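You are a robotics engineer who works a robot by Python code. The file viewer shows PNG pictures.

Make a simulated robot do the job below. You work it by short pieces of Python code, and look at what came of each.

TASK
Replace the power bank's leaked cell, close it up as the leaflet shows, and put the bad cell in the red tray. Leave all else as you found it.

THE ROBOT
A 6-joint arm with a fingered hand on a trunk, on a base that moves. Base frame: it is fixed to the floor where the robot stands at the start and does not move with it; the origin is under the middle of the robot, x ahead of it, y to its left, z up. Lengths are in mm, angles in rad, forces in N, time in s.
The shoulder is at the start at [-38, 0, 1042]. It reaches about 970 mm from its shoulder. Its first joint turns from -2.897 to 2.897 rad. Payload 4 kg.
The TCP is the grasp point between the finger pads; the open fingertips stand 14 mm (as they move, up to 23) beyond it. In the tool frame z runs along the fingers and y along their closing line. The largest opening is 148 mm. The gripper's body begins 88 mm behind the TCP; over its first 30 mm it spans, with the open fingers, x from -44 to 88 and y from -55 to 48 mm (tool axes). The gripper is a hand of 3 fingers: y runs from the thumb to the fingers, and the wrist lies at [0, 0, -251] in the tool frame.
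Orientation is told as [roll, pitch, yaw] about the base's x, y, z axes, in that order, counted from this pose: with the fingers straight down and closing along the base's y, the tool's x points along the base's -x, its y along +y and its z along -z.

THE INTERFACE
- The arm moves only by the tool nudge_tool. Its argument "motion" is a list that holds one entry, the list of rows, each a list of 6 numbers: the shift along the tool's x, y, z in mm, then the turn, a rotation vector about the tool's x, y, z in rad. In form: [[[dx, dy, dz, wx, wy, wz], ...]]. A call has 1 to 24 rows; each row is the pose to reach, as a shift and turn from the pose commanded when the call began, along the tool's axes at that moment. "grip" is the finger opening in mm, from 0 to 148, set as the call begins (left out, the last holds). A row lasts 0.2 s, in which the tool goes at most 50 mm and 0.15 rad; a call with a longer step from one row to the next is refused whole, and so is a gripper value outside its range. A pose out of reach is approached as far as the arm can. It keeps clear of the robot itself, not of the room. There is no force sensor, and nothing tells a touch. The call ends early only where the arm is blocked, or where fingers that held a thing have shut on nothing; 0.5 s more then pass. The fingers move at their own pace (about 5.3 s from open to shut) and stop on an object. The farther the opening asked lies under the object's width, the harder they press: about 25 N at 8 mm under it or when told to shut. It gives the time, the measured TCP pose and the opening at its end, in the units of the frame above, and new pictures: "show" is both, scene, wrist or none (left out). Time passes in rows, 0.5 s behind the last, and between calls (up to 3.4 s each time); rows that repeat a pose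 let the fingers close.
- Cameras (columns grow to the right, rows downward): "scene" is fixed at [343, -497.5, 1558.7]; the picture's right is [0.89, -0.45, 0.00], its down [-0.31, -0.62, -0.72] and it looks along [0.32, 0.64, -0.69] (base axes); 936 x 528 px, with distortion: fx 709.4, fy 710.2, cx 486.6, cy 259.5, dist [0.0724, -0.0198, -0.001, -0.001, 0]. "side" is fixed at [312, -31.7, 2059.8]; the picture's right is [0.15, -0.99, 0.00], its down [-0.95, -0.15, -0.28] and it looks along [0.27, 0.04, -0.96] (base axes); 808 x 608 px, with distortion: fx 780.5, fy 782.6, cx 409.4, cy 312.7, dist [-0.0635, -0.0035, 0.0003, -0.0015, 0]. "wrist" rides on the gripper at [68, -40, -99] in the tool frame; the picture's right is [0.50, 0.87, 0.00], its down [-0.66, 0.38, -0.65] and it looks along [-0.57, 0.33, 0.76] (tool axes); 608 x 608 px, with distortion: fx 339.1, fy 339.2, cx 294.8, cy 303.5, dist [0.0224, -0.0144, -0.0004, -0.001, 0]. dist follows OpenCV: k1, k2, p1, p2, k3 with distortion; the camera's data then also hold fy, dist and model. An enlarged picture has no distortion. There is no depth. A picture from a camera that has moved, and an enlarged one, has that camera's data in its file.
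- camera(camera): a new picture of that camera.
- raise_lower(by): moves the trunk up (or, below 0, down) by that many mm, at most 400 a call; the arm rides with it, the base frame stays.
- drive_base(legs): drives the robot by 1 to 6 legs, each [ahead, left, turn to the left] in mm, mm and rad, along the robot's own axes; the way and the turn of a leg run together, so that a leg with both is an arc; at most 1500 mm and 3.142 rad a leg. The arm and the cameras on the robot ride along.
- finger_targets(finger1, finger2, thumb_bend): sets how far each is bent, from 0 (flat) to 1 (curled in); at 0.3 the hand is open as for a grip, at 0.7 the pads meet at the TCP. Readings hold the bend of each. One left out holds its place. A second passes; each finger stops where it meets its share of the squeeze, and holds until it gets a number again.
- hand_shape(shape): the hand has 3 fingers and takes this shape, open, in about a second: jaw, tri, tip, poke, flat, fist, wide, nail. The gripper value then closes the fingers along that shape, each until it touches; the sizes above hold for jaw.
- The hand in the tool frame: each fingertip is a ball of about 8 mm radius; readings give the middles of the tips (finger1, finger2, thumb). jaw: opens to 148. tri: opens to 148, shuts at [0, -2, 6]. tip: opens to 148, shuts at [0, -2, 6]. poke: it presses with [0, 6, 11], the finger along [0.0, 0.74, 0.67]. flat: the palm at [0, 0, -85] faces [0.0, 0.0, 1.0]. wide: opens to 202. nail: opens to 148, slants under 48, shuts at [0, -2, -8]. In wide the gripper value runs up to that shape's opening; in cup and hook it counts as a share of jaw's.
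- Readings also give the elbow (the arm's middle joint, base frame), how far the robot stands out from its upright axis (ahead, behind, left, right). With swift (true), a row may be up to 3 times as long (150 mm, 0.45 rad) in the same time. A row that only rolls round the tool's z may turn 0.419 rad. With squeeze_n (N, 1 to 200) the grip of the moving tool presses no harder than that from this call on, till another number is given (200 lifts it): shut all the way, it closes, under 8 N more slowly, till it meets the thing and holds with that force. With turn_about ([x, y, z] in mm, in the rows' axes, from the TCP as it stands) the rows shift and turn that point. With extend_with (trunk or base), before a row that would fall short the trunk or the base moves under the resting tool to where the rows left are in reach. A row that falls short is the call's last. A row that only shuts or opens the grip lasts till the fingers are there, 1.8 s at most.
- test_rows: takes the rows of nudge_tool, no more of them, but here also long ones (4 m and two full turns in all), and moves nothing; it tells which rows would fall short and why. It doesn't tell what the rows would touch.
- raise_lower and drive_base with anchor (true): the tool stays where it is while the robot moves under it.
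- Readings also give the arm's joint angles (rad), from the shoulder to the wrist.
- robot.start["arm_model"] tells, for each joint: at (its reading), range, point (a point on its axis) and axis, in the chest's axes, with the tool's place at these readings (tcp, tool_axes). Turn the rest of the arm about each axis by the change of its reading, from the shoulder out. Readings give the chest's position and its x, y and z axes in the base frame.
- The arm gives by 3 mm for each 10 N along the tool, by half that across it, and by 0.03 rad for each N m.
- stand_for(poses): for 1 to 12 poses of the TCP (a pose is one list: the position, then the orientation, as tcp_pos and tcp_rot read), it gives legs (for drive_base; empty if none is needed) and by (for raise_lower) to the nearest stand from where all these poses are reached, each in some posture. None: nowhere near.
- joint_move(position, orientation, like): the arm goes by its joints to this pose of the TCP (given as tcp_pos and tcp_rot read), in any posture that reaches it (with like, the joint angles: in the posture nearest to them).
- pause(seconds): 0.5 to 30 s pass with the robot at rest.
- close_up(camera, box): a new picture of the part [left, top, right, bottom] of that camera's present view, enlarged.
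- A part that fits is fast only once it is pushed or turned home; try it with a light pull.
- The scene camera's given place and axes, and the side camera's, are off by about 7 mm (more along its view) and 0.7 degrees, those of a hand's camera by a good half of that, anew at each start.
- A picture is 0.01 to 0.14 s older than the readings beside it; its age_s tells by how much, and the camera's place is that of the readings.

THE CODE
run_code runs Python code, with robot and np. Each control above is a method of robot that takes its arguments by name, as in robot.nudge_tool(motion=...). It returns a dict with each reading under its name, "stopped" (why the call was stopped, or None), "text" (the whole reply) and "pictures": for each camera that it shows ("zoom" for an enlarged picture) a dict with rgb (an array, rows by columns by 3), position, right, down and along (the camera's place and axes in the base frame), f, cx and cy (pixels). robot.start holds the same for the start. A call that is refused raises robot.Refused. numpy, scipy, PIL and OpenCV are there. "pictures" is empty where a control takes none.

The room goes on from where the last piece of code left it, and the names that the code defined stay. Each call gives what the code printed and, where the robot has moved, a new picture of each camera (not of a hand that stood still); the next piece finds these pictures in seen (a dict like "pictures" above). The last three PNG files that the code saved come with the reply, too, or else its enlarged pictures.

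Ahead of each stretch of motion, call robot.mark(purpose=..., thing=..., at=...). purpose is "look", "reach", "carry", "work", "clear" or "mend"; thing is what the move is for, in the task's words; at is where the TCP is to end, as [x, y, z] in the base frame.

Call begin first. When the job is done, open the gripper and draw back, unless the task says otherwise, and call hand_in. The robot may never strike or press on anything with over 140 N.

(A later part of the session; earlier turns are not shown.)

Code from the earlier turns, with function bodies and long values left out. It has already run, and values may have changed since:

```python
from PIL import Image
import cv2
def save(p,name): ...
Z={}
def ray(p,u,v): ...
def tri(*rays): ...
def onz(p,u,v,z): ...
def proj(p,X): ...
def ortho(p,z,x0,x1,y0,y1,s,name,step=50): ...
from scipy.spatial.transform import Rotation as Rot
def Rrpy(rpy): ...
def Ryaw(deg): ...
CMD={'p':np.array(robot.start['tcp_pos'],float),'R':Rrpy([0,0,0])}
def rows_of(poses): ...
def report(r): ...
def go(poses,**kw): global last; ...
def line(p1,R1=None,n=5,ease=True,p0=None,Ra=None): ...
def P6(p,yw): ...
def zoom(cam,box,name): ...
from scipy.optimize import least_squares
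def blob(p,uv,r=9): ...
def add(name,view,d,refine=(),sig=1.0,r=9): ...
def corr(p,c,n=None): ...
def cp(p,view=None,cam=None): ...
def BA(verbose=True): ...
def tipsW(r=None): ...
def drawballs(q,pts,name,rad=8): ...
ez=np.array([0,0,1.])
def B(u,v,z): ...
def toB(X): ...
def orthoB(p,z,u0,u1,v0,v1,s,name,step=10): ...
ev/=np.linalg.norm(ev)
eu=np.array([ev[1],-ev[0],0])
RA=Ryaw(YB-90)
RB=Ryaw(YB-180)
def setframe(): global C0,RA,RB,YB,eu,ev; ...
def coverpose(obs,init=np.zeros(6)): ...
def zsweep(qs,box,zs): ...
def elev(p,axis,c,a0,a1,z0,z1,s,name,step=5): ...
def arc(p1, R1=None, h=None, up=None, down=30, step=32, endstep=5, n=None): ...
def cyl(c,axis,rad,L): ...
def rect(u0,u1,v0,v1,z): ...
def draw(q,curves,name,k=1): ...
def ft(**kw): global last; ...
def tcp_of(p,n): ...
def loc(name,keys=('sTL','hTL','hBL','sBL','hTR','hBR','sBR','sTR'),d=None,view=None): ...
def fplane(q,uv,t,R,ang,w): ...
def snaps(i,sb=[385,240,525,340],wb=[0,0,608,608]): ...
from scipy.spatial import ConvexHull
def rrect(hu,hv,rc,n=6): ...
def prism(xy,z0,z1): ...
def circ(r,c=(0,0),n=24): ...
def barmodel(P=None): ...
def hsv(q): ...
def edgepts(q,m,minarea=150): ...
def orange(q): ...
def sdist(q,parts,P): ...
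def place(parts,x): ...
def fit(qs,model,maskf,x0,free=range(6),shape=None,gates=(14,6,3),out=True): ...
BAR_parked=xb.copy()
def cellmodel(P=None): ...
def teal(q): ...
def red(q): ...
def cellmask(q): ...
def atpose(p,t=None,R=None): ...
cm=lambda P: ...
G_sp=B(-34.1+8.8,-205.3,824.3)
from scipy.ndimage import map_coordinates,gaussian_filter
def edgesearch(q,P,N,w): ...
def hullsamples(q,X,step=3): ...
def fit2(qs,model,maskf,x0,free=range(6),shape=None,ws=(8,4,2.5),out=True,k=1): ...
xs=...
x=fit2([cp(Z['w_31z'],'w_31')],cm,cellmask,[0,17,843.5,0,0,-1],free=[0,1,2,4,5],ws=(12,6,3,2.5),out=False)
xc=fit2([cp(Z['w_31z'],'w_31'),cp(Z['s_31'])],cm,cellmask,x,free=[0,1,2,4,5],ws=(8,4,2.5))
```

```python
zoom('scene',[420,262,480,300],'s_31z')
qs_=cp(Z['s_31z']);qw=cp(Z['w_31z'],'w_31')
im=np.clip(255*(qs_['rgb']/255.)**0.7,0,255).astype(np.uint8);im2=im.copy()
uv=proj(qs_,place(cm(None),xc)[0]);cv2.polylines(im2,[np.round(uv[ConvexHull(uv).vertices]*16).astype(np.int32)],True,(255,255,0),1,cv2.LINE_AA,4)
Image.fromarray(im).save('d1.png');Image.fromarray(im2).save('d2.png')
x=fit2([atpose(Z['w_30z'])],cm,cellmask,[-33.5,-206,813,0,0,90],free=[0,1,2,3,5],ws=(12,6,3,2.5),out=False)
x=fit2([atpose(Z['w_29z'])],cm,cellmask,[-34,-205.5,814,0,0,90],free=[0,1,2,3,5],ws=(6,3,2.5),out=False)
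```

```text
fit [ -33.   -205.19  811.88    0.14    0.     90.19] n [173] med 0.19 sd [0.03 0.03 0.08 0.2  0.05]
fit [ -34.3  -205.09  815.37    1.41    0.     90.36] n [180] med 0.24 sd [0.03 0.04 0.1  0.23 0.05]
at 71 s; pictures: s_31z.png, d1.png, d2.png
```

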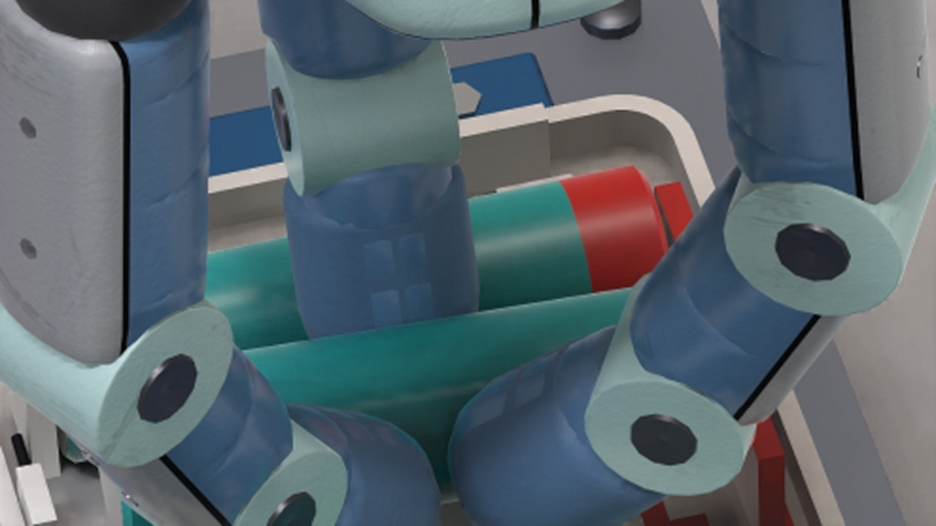

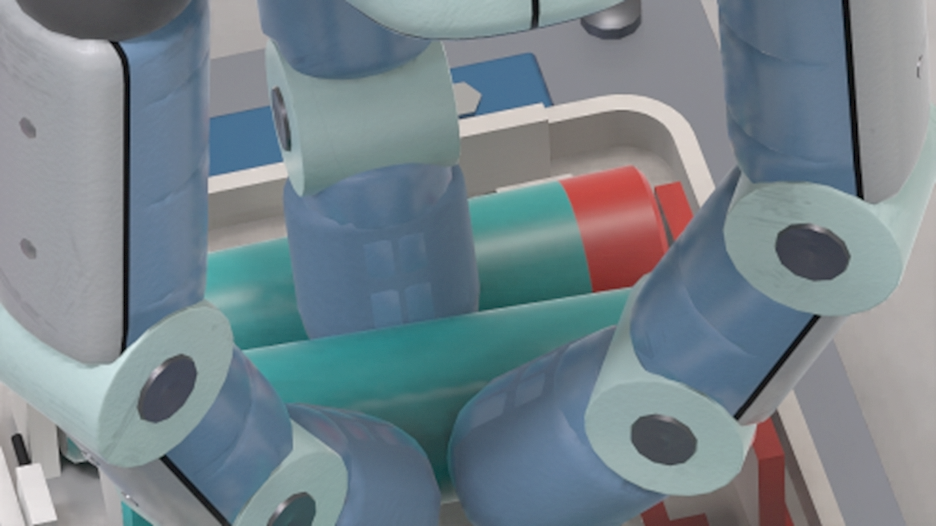

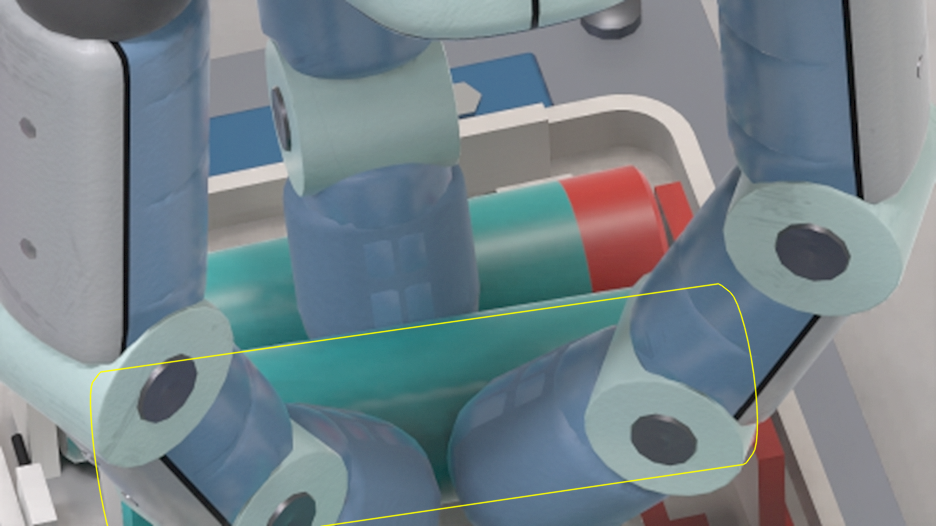

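```python
P=np.linspace([262,348],[618,290],40);N=np.tile([-0.16,-0.987],(40,1));E,ok=edgesearch(qs_,P,N,5);Es=E[ok]
P,N=hullsamples(qw,place(cm(None),xc)[0]);E,ok=edgesearch(qw,P,N,2.5);Ew=E[ok&(np.linalg.norm(E-P,axis=1)<1.3)]
def f(y):
    x=np.r_[y[:3],0,y[3:5]]
    return np.r_[sdist(qw,place(cellmodel([y[5],64.2]),x),Ew),sdist(qs_,place(cellmodel([y[5],64.2]),x),Es)*1.0]
s=least_squares(f,np.r_[xc[[0,1,2,4,5]],9.15],loss='cauchy',f_scale=1);print(s.x,len(Ew),len(Es),np.median(np.abs(s.fun)))
xc2=np.r_[s.x[:3],0,s.x[3:5]]
zoom('scene',[415,285,465,315],'s_31y');q=cp(Z['s_31y']);im2=np.clip(255*(q['rgb']/255.)**0.7,0,255).astype(np.uint8)
uv=proj(q,place(cm(None),xc2)[0]);cv2.polylines(im2,[np.round(uv[ConvexHull(uv).vertices]*16).astype(np.int32)],True,(255,255,0),1,cv2.LINE_AA,4);Image.fromarray(im2).save('d2.png')
```

```text
[  0.32  17.27 840.89   1.67  -2.06   9.05] 200 40 0.3026569710101512
at 71 s; pictures: s_31y.png, d2.png
```

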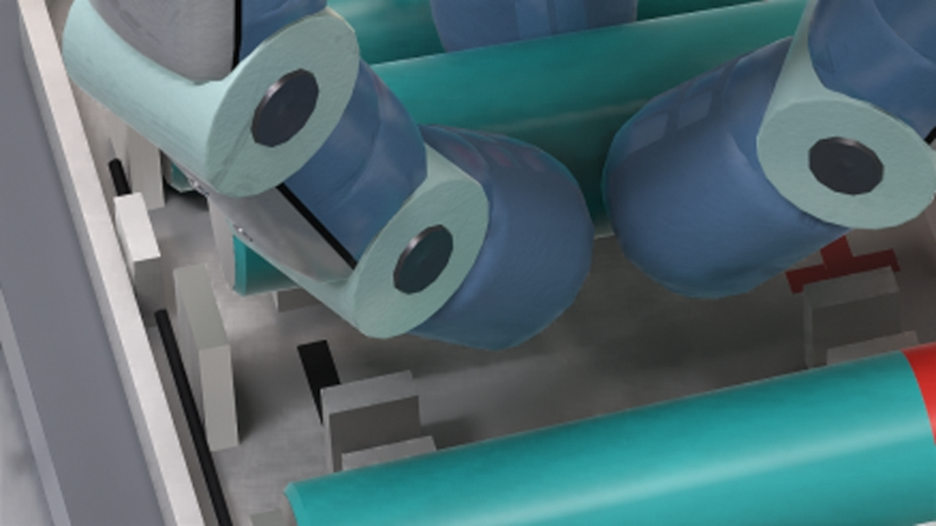

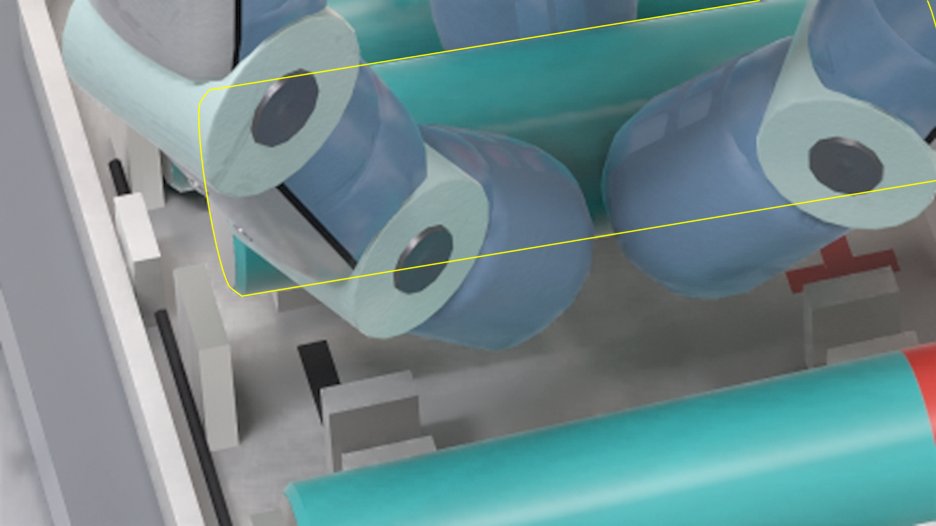

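```python
def objT(x):
    E=np.c_[eu,ev,ez];return B(*x[:3]),E@Rot.from_rotvec(np.radians(x[3:6])).as_matrix()
def pose_for(xnow,xwant,cmd=None):
    cmd=cmd or CMD;p0,Ra=objT(np.array(xnow,float));p1,Rb=objT(np.array(xwant,float));D=Rb@Ra.T
    return (p1+D@(cmd['p']-p0),D@cmd['R'])
path=[pose_for(xc2,[-0.37,16.85,z,0,0,0]) for z in (840.5,839.5,837.5,835)]
r=go(path)
snaps(32);zoom('wrist',[170,110,430,370],'w_32z');zoom('scene',[415,280,485,320],'s_32y')
t,R=loc('w_32',('hTL','hBL'))
x=fit2([cp(Z['w_32z'],'w_32')],cm,cellmask,[-0.4,16.8,834.5,0,1,0],free=[0,1,2,4,5],ws=(12,6,3,2.5),out=False)
```

```text
t 72.5 stopped None tcp [595.6, 117.0, 848.0] [0.0, 0.033, 2.988] grip 13.6 bend [0.69, 0.68, 0.67] 
 tips [[7.1, 4.5, 7.6], [-9.5, 5.4, 7.2], [-0.9, -22.3, 9.9]] 
 cmd [596.98 118.51 848.13] err [-1.38 -1.51 -0.13] rot err mrad [-0.07 -3.91 -1.06] q [0.019, 0.276, 0.0, 2.08, -0.002, 0.572, 1.702]
vis tcp B [ -0.4    8.15 847.63] cmd B [  0.24   8.21 848.13] read B [ -0.84   6.47 848.  ] rot [ 0.88 -3.95 -0.04] res [ 0.01 -0.09 -0.03  0.14]
fit [ -0.63  15.59 833.72   0.     1.05  -0.52] n [158] med 0.24 sd [0.04 0.03 0.11 0.19 0.07]
at 73 s; pictures: scene, wrist, side, w_32.png, w_32z.png, s_32y.png
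```

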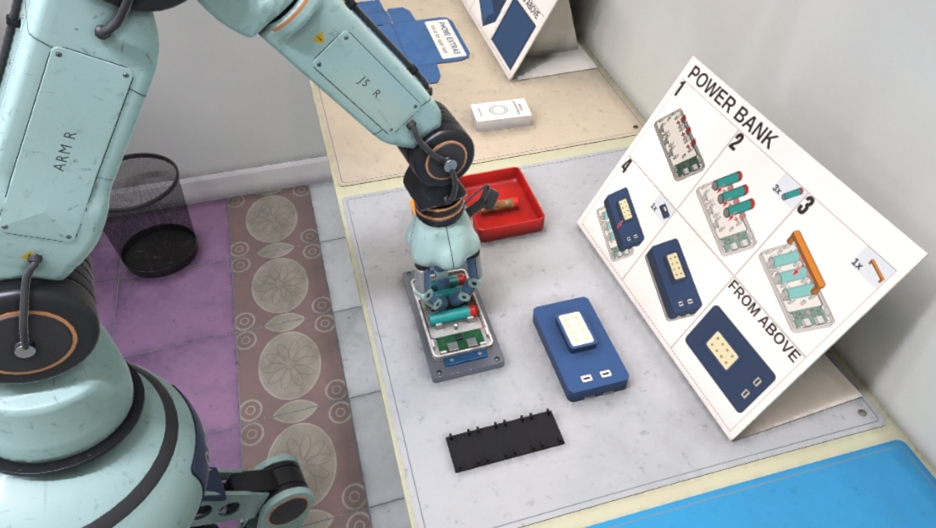

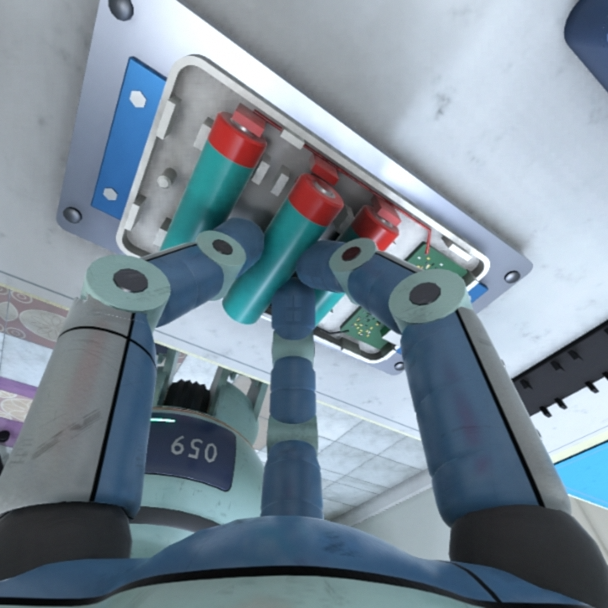

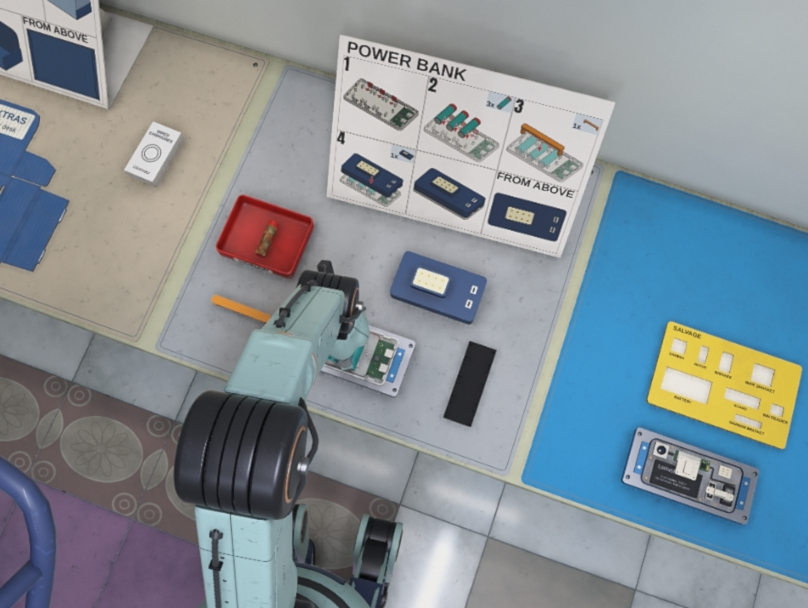

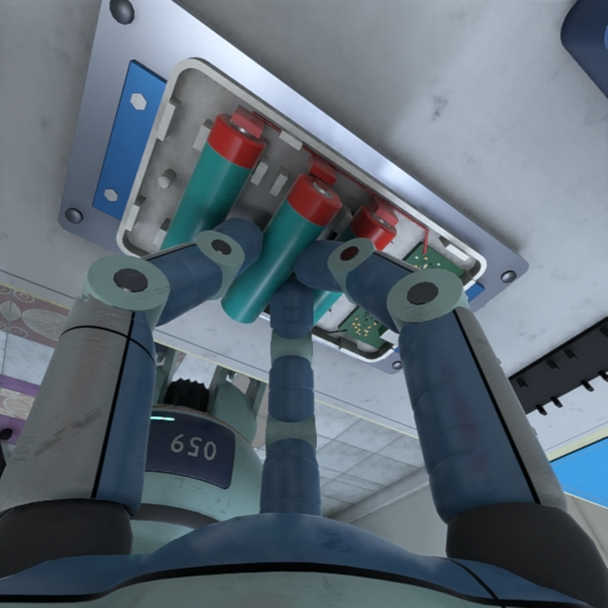

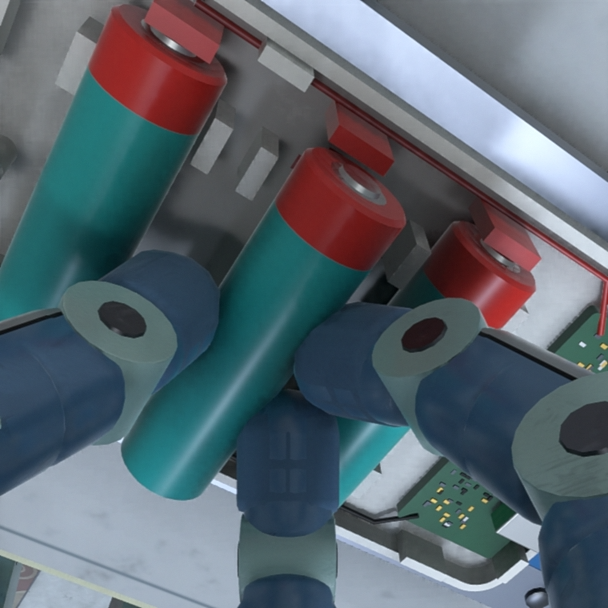

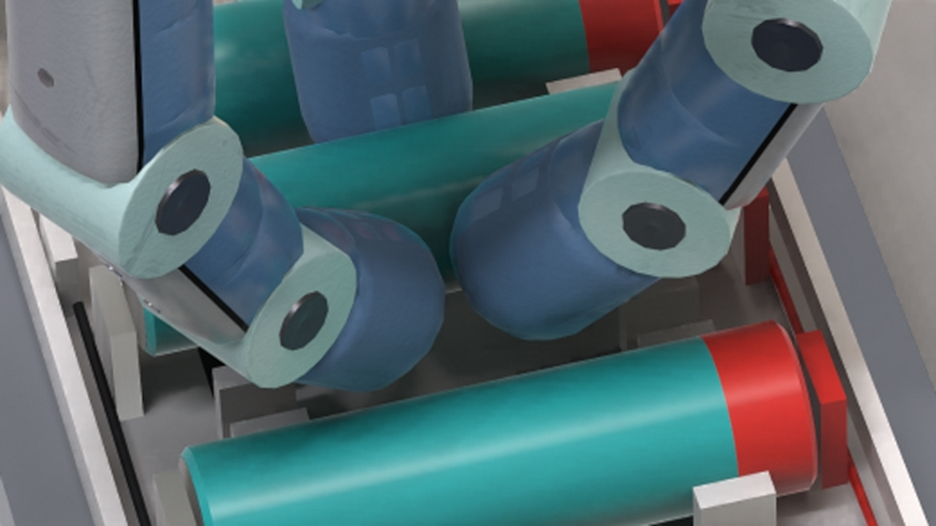

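```python
p0=CMD['p'].copy();Rk=CMD['R']
r=go([(p0+0.1*eu+0.8*ev-d*ez,Rk) for d in (2.5,5.5,8,10,11.5)])
snaps(33);zoom('wrist',[170,110,430,370],'w_33z');zoom('scene',[415,280,485,320],'s_33y')
t,R=loc('w_33',('hTL','hBL'))
x=fit2([cp(Z['w_33z'],'w_33')],cm,cellmask,[-0.4,16.8,825,0,1,0],free=[0,1,2,4,5],ws=(10,6,3,2.5),out=False)
```

```text
t 74.0 stopped None tcp [596.2, 120.5, 838.4] [-0.002, 0.033, 2.988] grip 14.0 bend [0.69, 0.68, 0.67] 
 tips [[7.5, 7.1, 7.0], [-9.5, 5.4, 7.2], [-0.4, -21.0, 10.0]] 
 cmd [597.23 119.27 836.63] err [-1.03  1.23  1.77] rot err mrad [ 1.9  -4.21 -1.  ] q [0.017, 0.297, 0.0, 2.082, 0.0, 0.55, 1.703]
vis tcp B [ -0.5    9.46 837.71] cmd B [  0.34   9.01 836.63] read B [ -0.9   10.02 838.4 ] rot [ 0.99 -3.09 -0.84] res [ 0.07 -0.41 -0.01  0.4 ]
fit [ -0.93  16.21 823.02   0.     2.62  -0.82] n [122] med 0.27 sd [0.06 0.05 0.16 0.28 0.09]
at 74 s; pictures: scene, wrist, side, w_33.png, w_33z.png, s_33y.png
```

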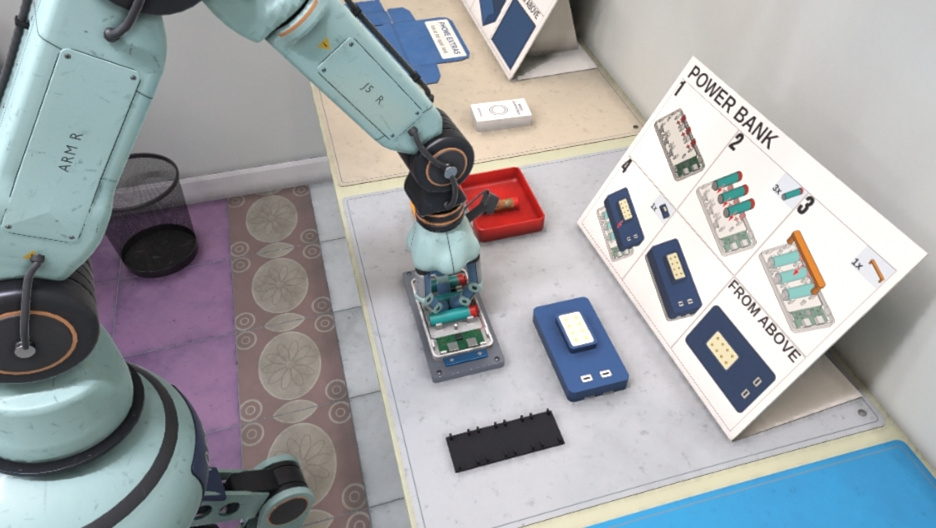

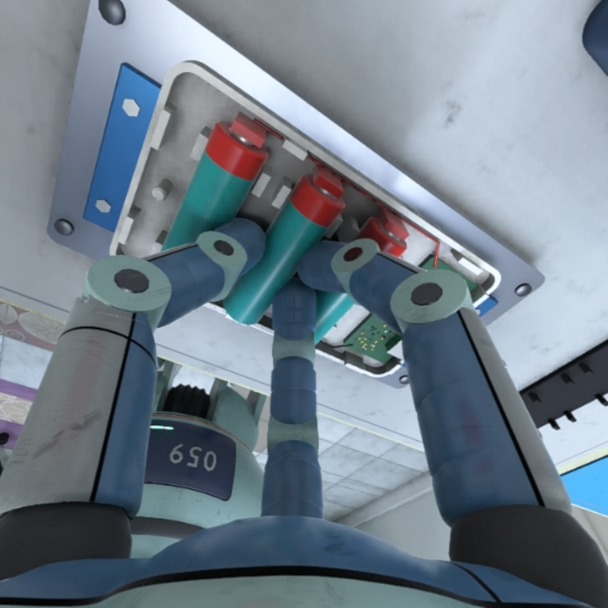

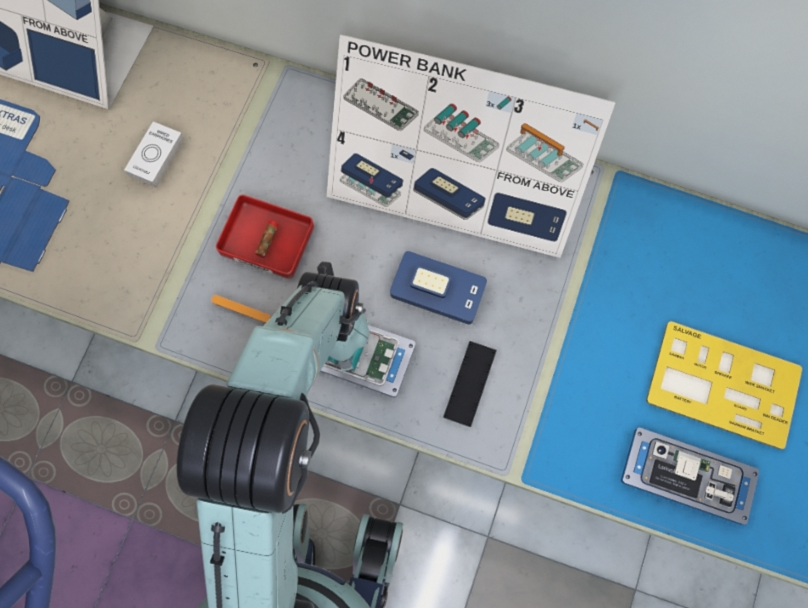

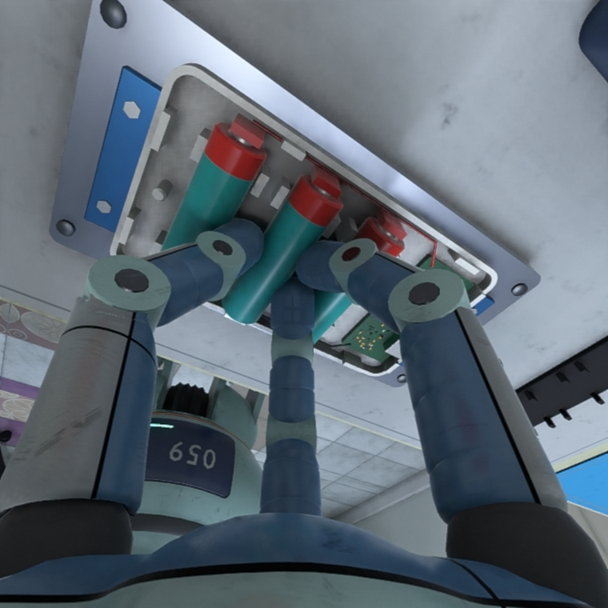

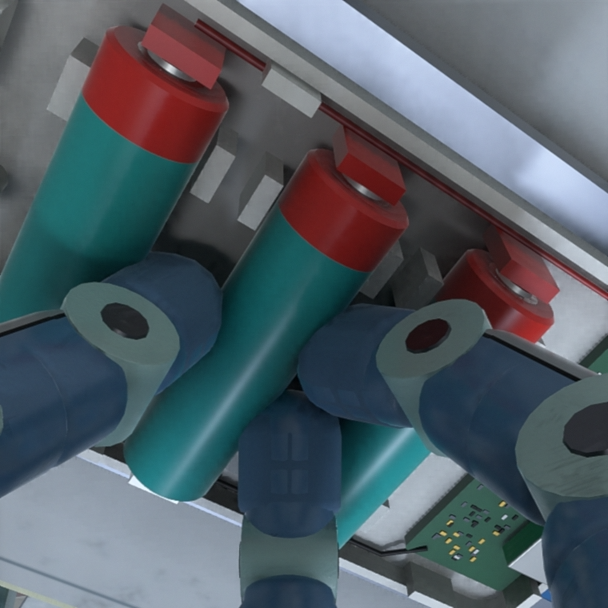

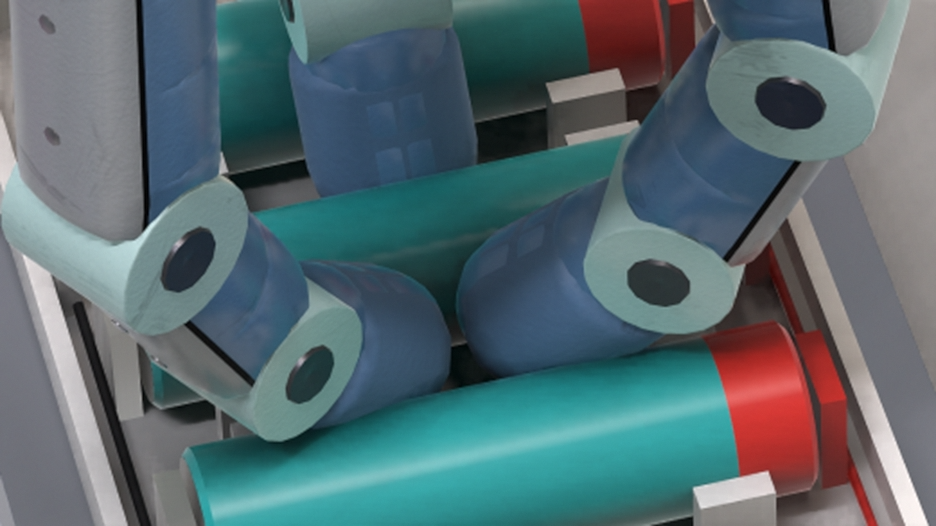

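```python
robot.mark(purpose='clear',thing="spare cell",at=B(0,9,865).tolist())
r=ft(finger1=0.672,finger2=0.672,thumb_bend=0.62)
p0=CMD['p'].copy()
r=go([(p0+d*ez,CMD['R']) for d in (3,8,16,26)])
snaps(34);zoom('wrist',[170,90,430,350],'w_34z')
t,R=loc('w_34',('hTL','hBL'))
```

```text
t 75.3 stopped None tcp [596.9, 119.5, 839.7] [-0.005, 0.033, 2.989] grip 15.6 bend [0.7, 0.69, 0.64] 
 tips [[6.0, 7.3, 4.6], [-7.9, 5.4, 5.8], [0.1, -23.5, 7.0]] 
 cmd [597.23 119.27 836.63] err [-0.33  0.23  3.07] rot err mrad [ 4.87 -4.67  0.09] q [0.021, 0.293, 0.0, 2.082, 0.005, 0.552, 1.696]
t 76.7 stopped None tcp [596.4, 120.2, 861.8] [-0.001, 0.031, 2.99] grip 22.8 bend [0.67, 0.67, 0.61] 
 tips [[10.4, 6.7, 7.1], [-13.0, 7.4, 5.6], [0.1, -30.2, 8.0]] 
 cmd [597.23 119.27 862.63] err [-0.83  0.93 -0.83] rot err mrad [ 1.22 -2.08  0.97] q [0.017, 0.246, 0.0, 2.072, -0.002, 0.611, 1.703]
vis tcp B [ -0.36   9.11 862.2 ] cmd B [  0.34   9.01 862.63] read B [ -0.65   9.76 861.8 ] rot [ 0.47 -4.68 -0.24] res [ 0.04 -0.14 -0.15  0.15]
at 77 s; pictures: scene, wrist, side, s_34.png, w_34.png, w_34z.png
```

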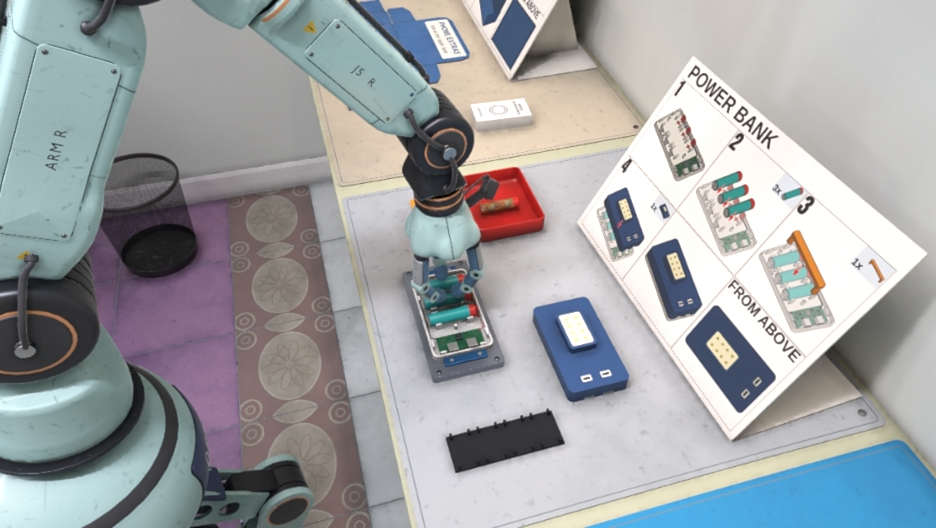

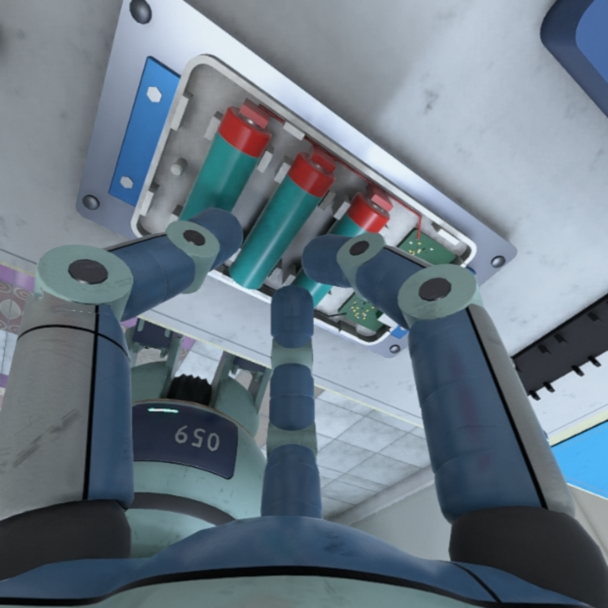

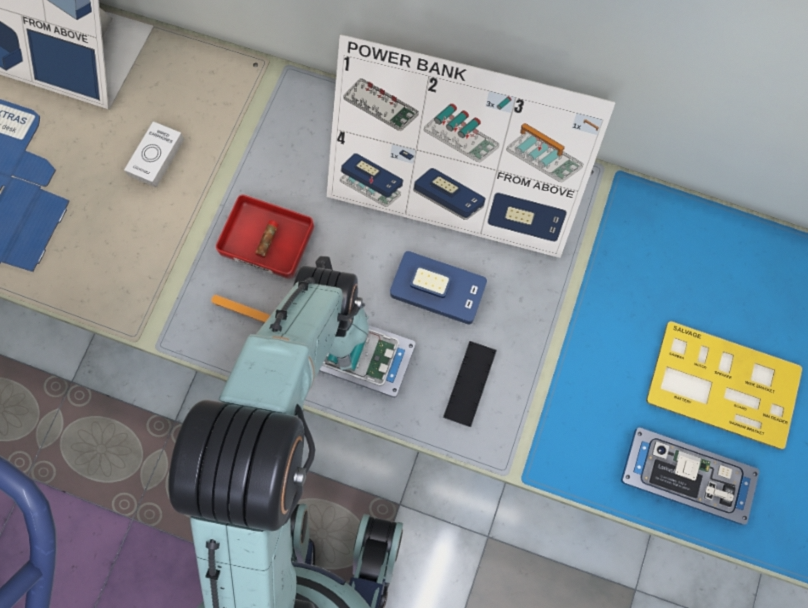

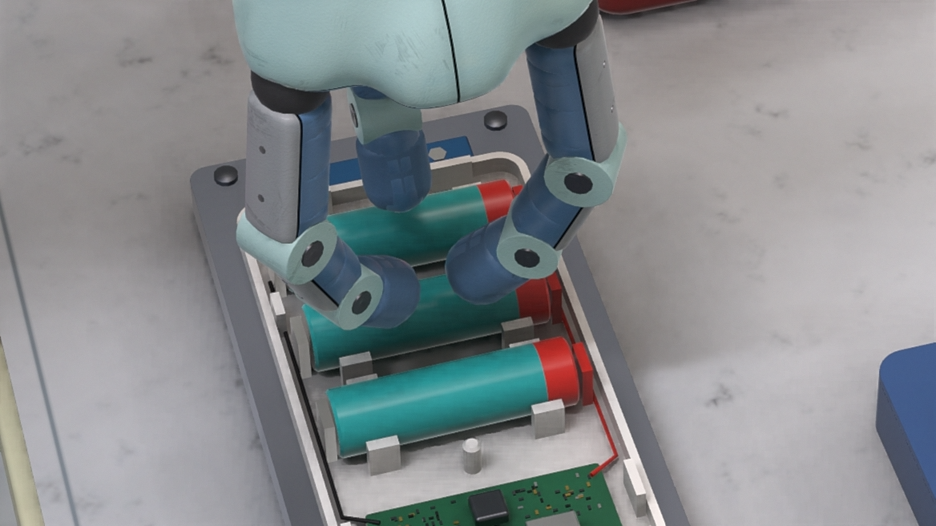

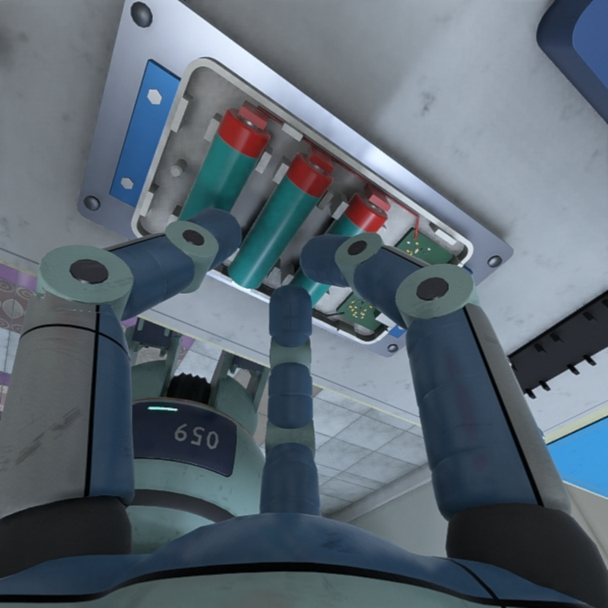

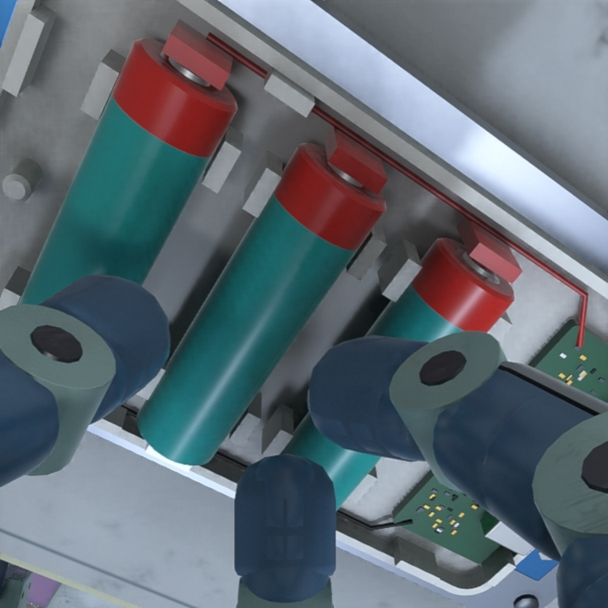

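```python
Rbar=Rot.from_rotvec(ez*np.radians(-0.9)).as_matrix()@RB
robot.mark(purpose='reach',thing="orange hold-down bar",at=B(0.7,190.5,830.3).tolist())
r=ft(finger1=0.625,finger2=0.625,thumb_bend=0.375)
r=go(arc(B(0.7,190.5,846),Rbar,h=872,step=30),squeeze_n=25)
snaps(35,[355,165,495,270],[110,90,420,400])
zoom('side',[283,300,418,401],'sd_in3');zoom('scene',[405,262,495,335],'in5')
for v in (-13,16.8,47): fit2([cp(Z['sd_in3']),cp(Z['in5'])],cm,cellmask,[-0.4,v,825.1,0,0,0],free=[0,1,2,4,5],ws=(5,3,2.5),out=False)
print('before')
for v in (-13.4,47.2): fit2([cp(Z['sd_in2']),cp(Z['in4'])],cm,cellmask,[-0.4,v,825.1,0,0,0],free=[0,1,2,4,5],ws=(5,3,2.5),out=False)
x=fit2([atpose(Z['w_35'])],barmodel,orange,BAR_parked,free=[0,1,5],out=False)
```

```text
t 77.7 stopped None tcp [596.5, 120.2, 861.8] [0.0, 0.032, 2.989] grip 69.4 bend [0.62, 0.62, 0.39] 
 tips [[19.9, 11.1, 5.8], [-18.6, 11.6, 6.4], [0.4, -71.0, 5.7]] 
 cmd [597.23 119.27 862.63] err [-0.73  0.93 -0.83] rot err mrad [ 0.08 -2.92 -0.06] q [0.017, 0.246, 0.0, 2.07, -0.002, 0.613, 1.703]
t 80.1 stopped None tcp [631.5, 296.7, 845.7] [0.005, 0.006, 2.94] grip 69.6 bend [0.62, 0.62, 0.38] 
 tips [[19.9, 11.1, 5.8], [-18.6, 11.6, 6.4], [0.4, -71.0, 5.7]] 
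 cmd [631.59 297.48 846.  ] err [-0.09 -0.78 -0.3 ] rot err mrad [-6.11 -4.87  2.61] q [-0.361, 0.422, 0.0, 1.824, -0.105, 0.724, 2.206]
fit [ -0.85 -12.79 824.92   0.    -0.33   0.39] n [143, 114] med 0.24 sd [0.09 0.04 0.05 0.13 0.1 ]
fit [ -0.33  17.26 825.23   0.     0.17   0.1 ] n [139, 114] med 0.22 sd [0.1  0.03 0.04 0.12 0.1 ]
fit [ -0.28  47.48 824.78   0.     0.05   0.04] n [154, 113] med 0.37 sd [0.06 0.03 0.04 0.12 0.1 ]
before
fit [ -0.31 -13.02 824.59   0.     0.07   0.07] n [93, 114] med 0.07 sd [0.07 0.03 0.03 0.11 0.08]
fit [ -0.41  47.23 825.17   0.     0.03   0.04] n [116, 87] med 0.25 sd [0.06 0.03 0.04 0.14 0.1 ]
fit [  0.91 192.78 826.23   0.14   0.81  -0.94] n [296] med 0.31 sd [0.01 0.02 0.02]
at 80 s; pictures: scene, wrist, side, w_35.png, sd_in3.png, in5.png
```

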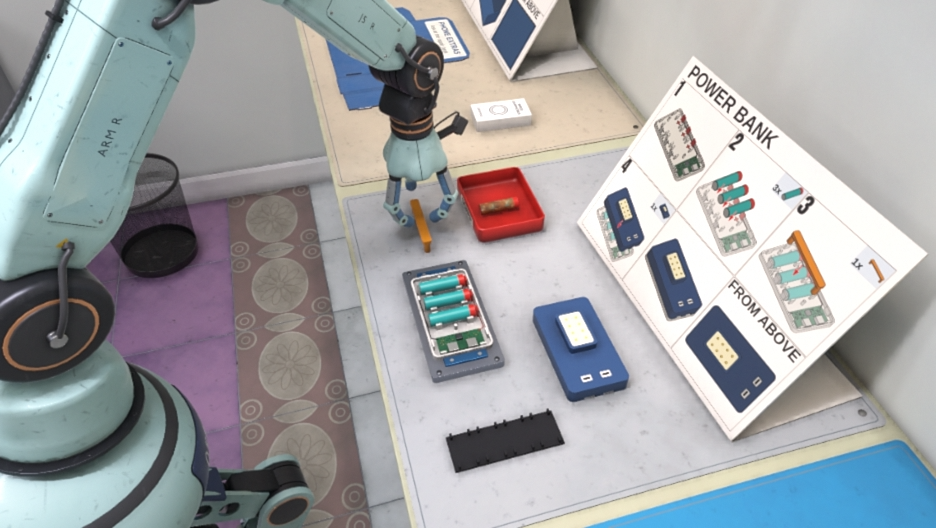

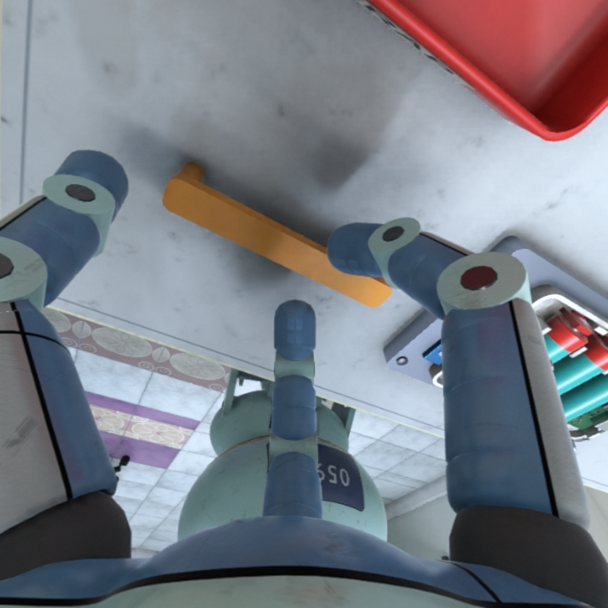

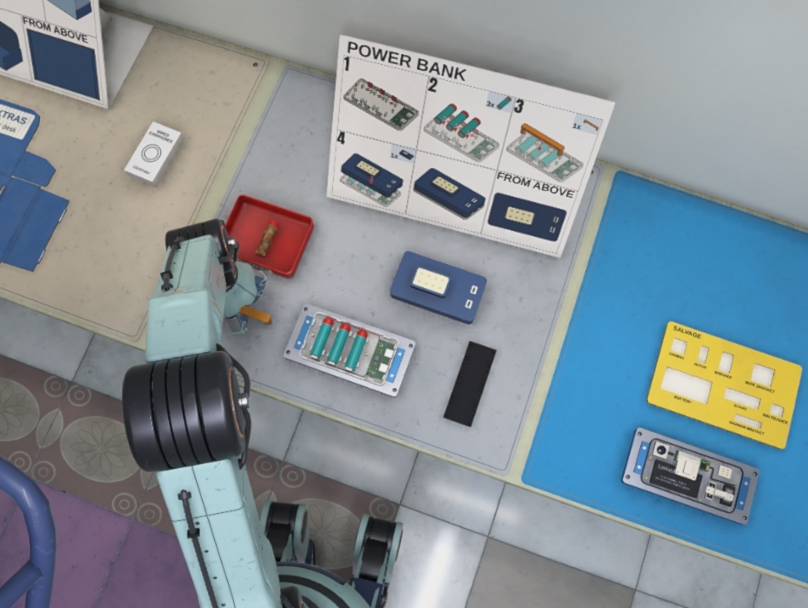

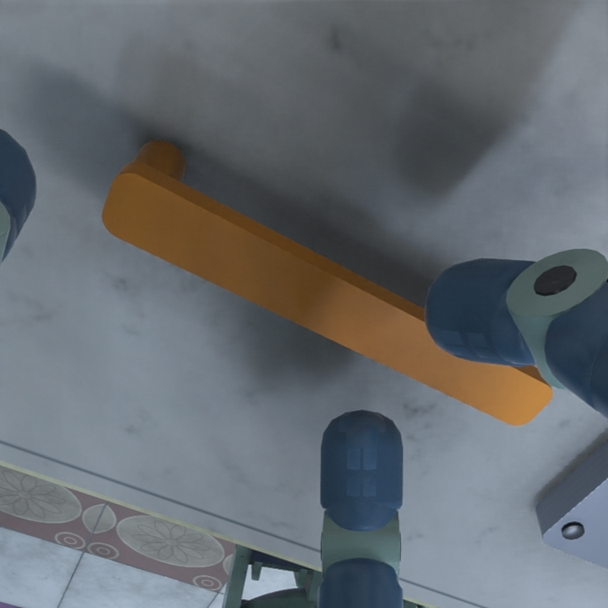

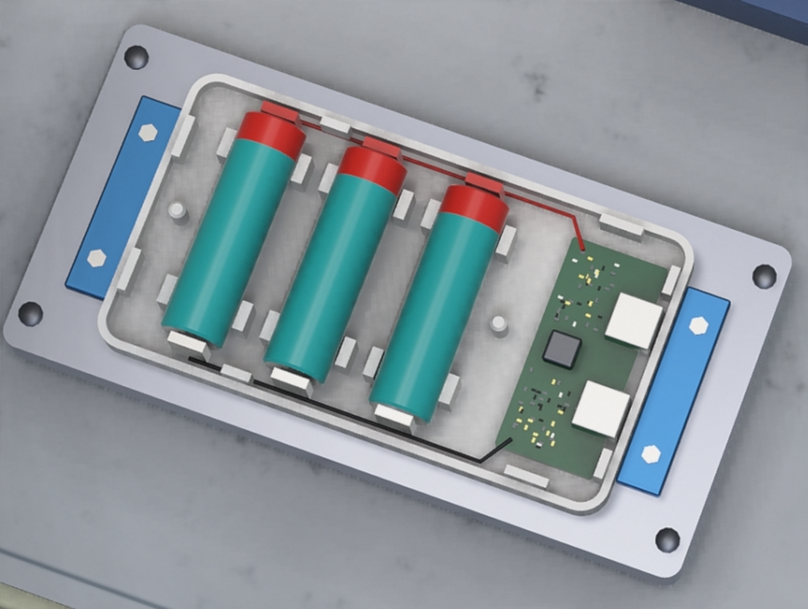

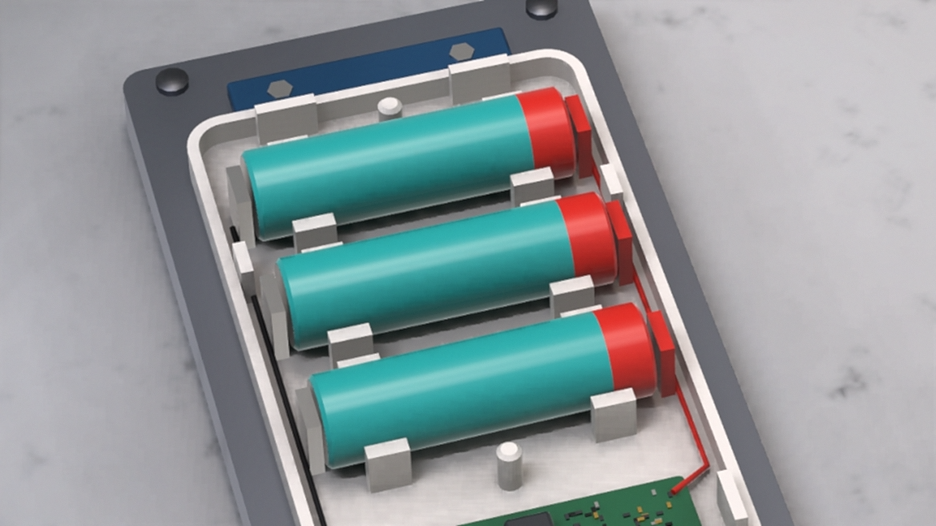

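```python
r=go(line(B(0.8,191.5,830.3),Rbar,n=3))
r=ft(finger1=0.75,finger2=0.75,thumb_bend=0.43)
snaps(36,[355,165,495,270],[130,130,420,420])
x=fit2([atpose(Z['w_36']),cp(Z['s_36'])],barmodel,orange,BAR_parked,ws=(12,6,3,2.5),out=False)
```

```text
t 80.9 stopped None tcp [631.7, 296.7, 830.2] [0.0, -0.005, 2.938] grip 69.6 bend [0.62, 0.62, 0.38] 
 tips [[19.9, 11.1, 5.8], [-18.6, 11.6, 6.4], [0.4, -71.0, 5.7]] 
 cmd [631.88 298.45 830.3 ] err [-0.18 -1.75 -0.1 ] rot err mrad [1.01 4.9  0.62] q [-0.358, 0.456, 0.0, 1.824, -0.098, 0.698, 2.197]
t 82.1 stopped None tcp [631.4, 297.3, 830.7] [0.0, -0.004, 2.938] grip 51.9 bend [0.67, 0.67, 0.44] 
 tips [[13.4, 6.1, 5.9], [-13.0, 6.9, 5.3], [-0.1, -58.2, 6.0]] 
 cmd [631.88 298.45 830.3 ] err [-0.48 -1.15  0.4 ] rot err mrad [0.81 3.92 0.62] q [-0.358, 0.454, 0.0, 1.824, -0.099, 0.7, 2.199]
fit [  1.11 192.58 826.19   1.18   0.88  -1.27] n [267, 150] med 0.41 sd [0.03 0.05 0.04 0.06 0.14 0.04]
at 82 s; pictures: scene, wrist, side, s_36.png, w_36.png
```

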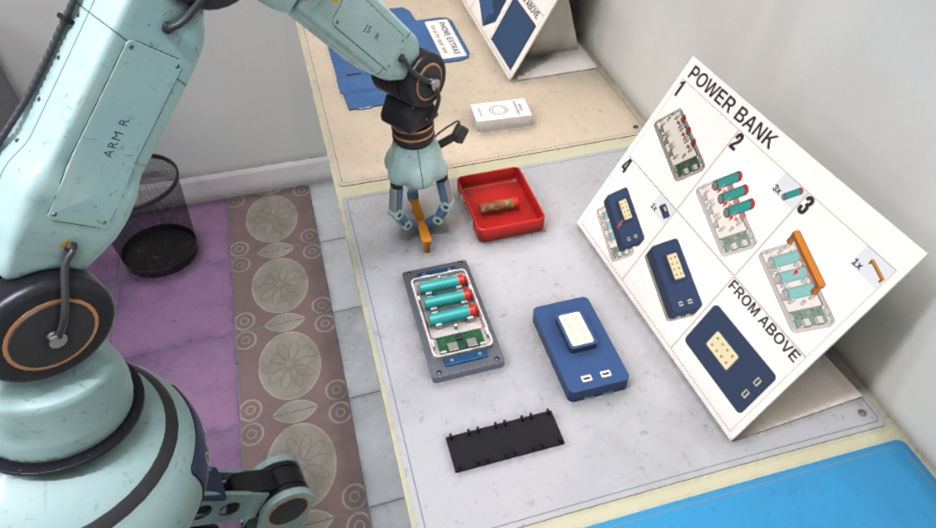

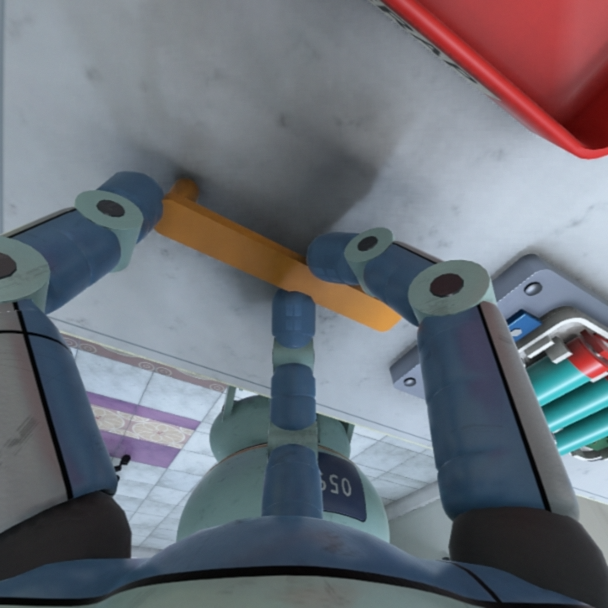

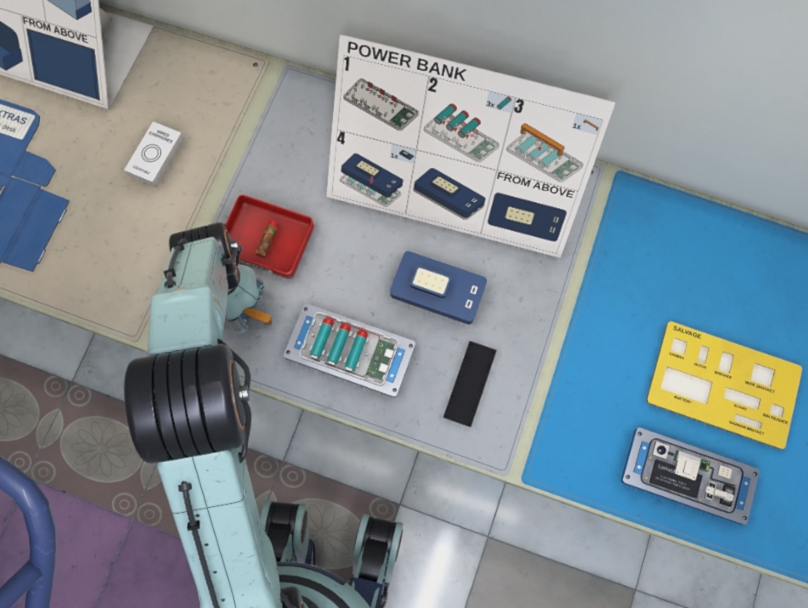

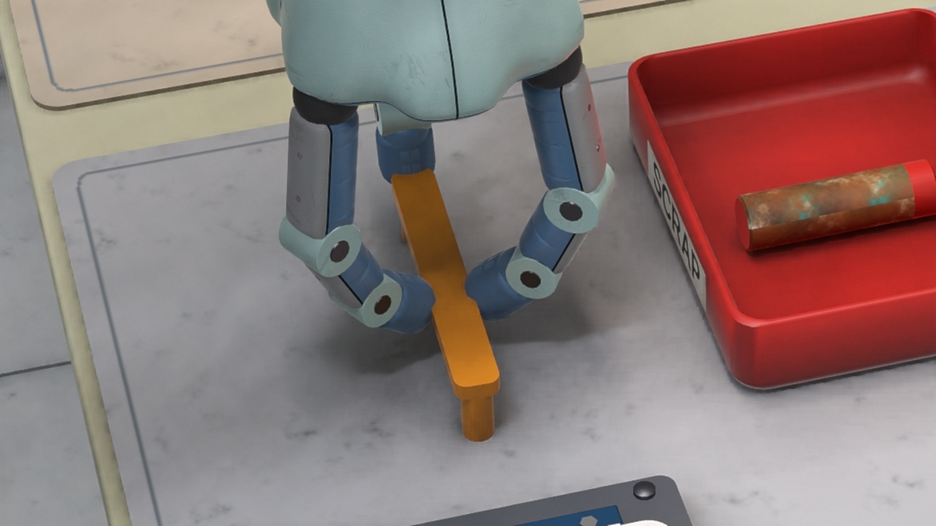

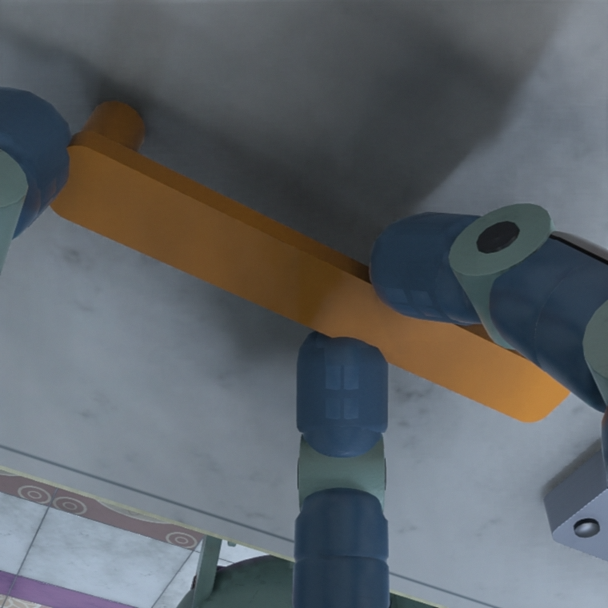

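```python
robot.mark(purpose='carry',thing="orange hold-down bar",at=B(0,15.5,844).tolist())
r=go(arc(B(0,15.5,858),RB,h=888,step=24))
snaps(37);zoom('wrist',[130,130,420,420],'w_37z');zoom('scene',[405,258,495,335],'s_37z')
t,R=loc('w_37',('hTL',))
```

```text
t 85.4 stopped None tcp [598.1, 125.0, 857.6] [0.004, 0.0, 2.956] grip 51.4 bend [0.67, 0.66, 0.45] 
 tips [[11.8, 8.5, 5.7], [-13.1, 8.1, 6.1], [-0.3, -57.3, 6.8]] 
 cmd [598.11 125.72 858.  ] err [-0.01 -0.72 -0.4 ] rot err mrad [-3.93  0.74  2.91] q [0.003, 0.272, 0.0, 2.042, -0.007, 0.644, 1.754]
vis tcp B [ -0.04  15.2  856.75] cmd B [ -0.   15.5 858. ] read B [  0.12  14.79 857.6 ] rot [-5.58 -2.01  4.17] res [-0.01 -0.02]
at 85 s; pictures: scene, wrist, side, w_37.png, w_37z.png, s_37z.png
```

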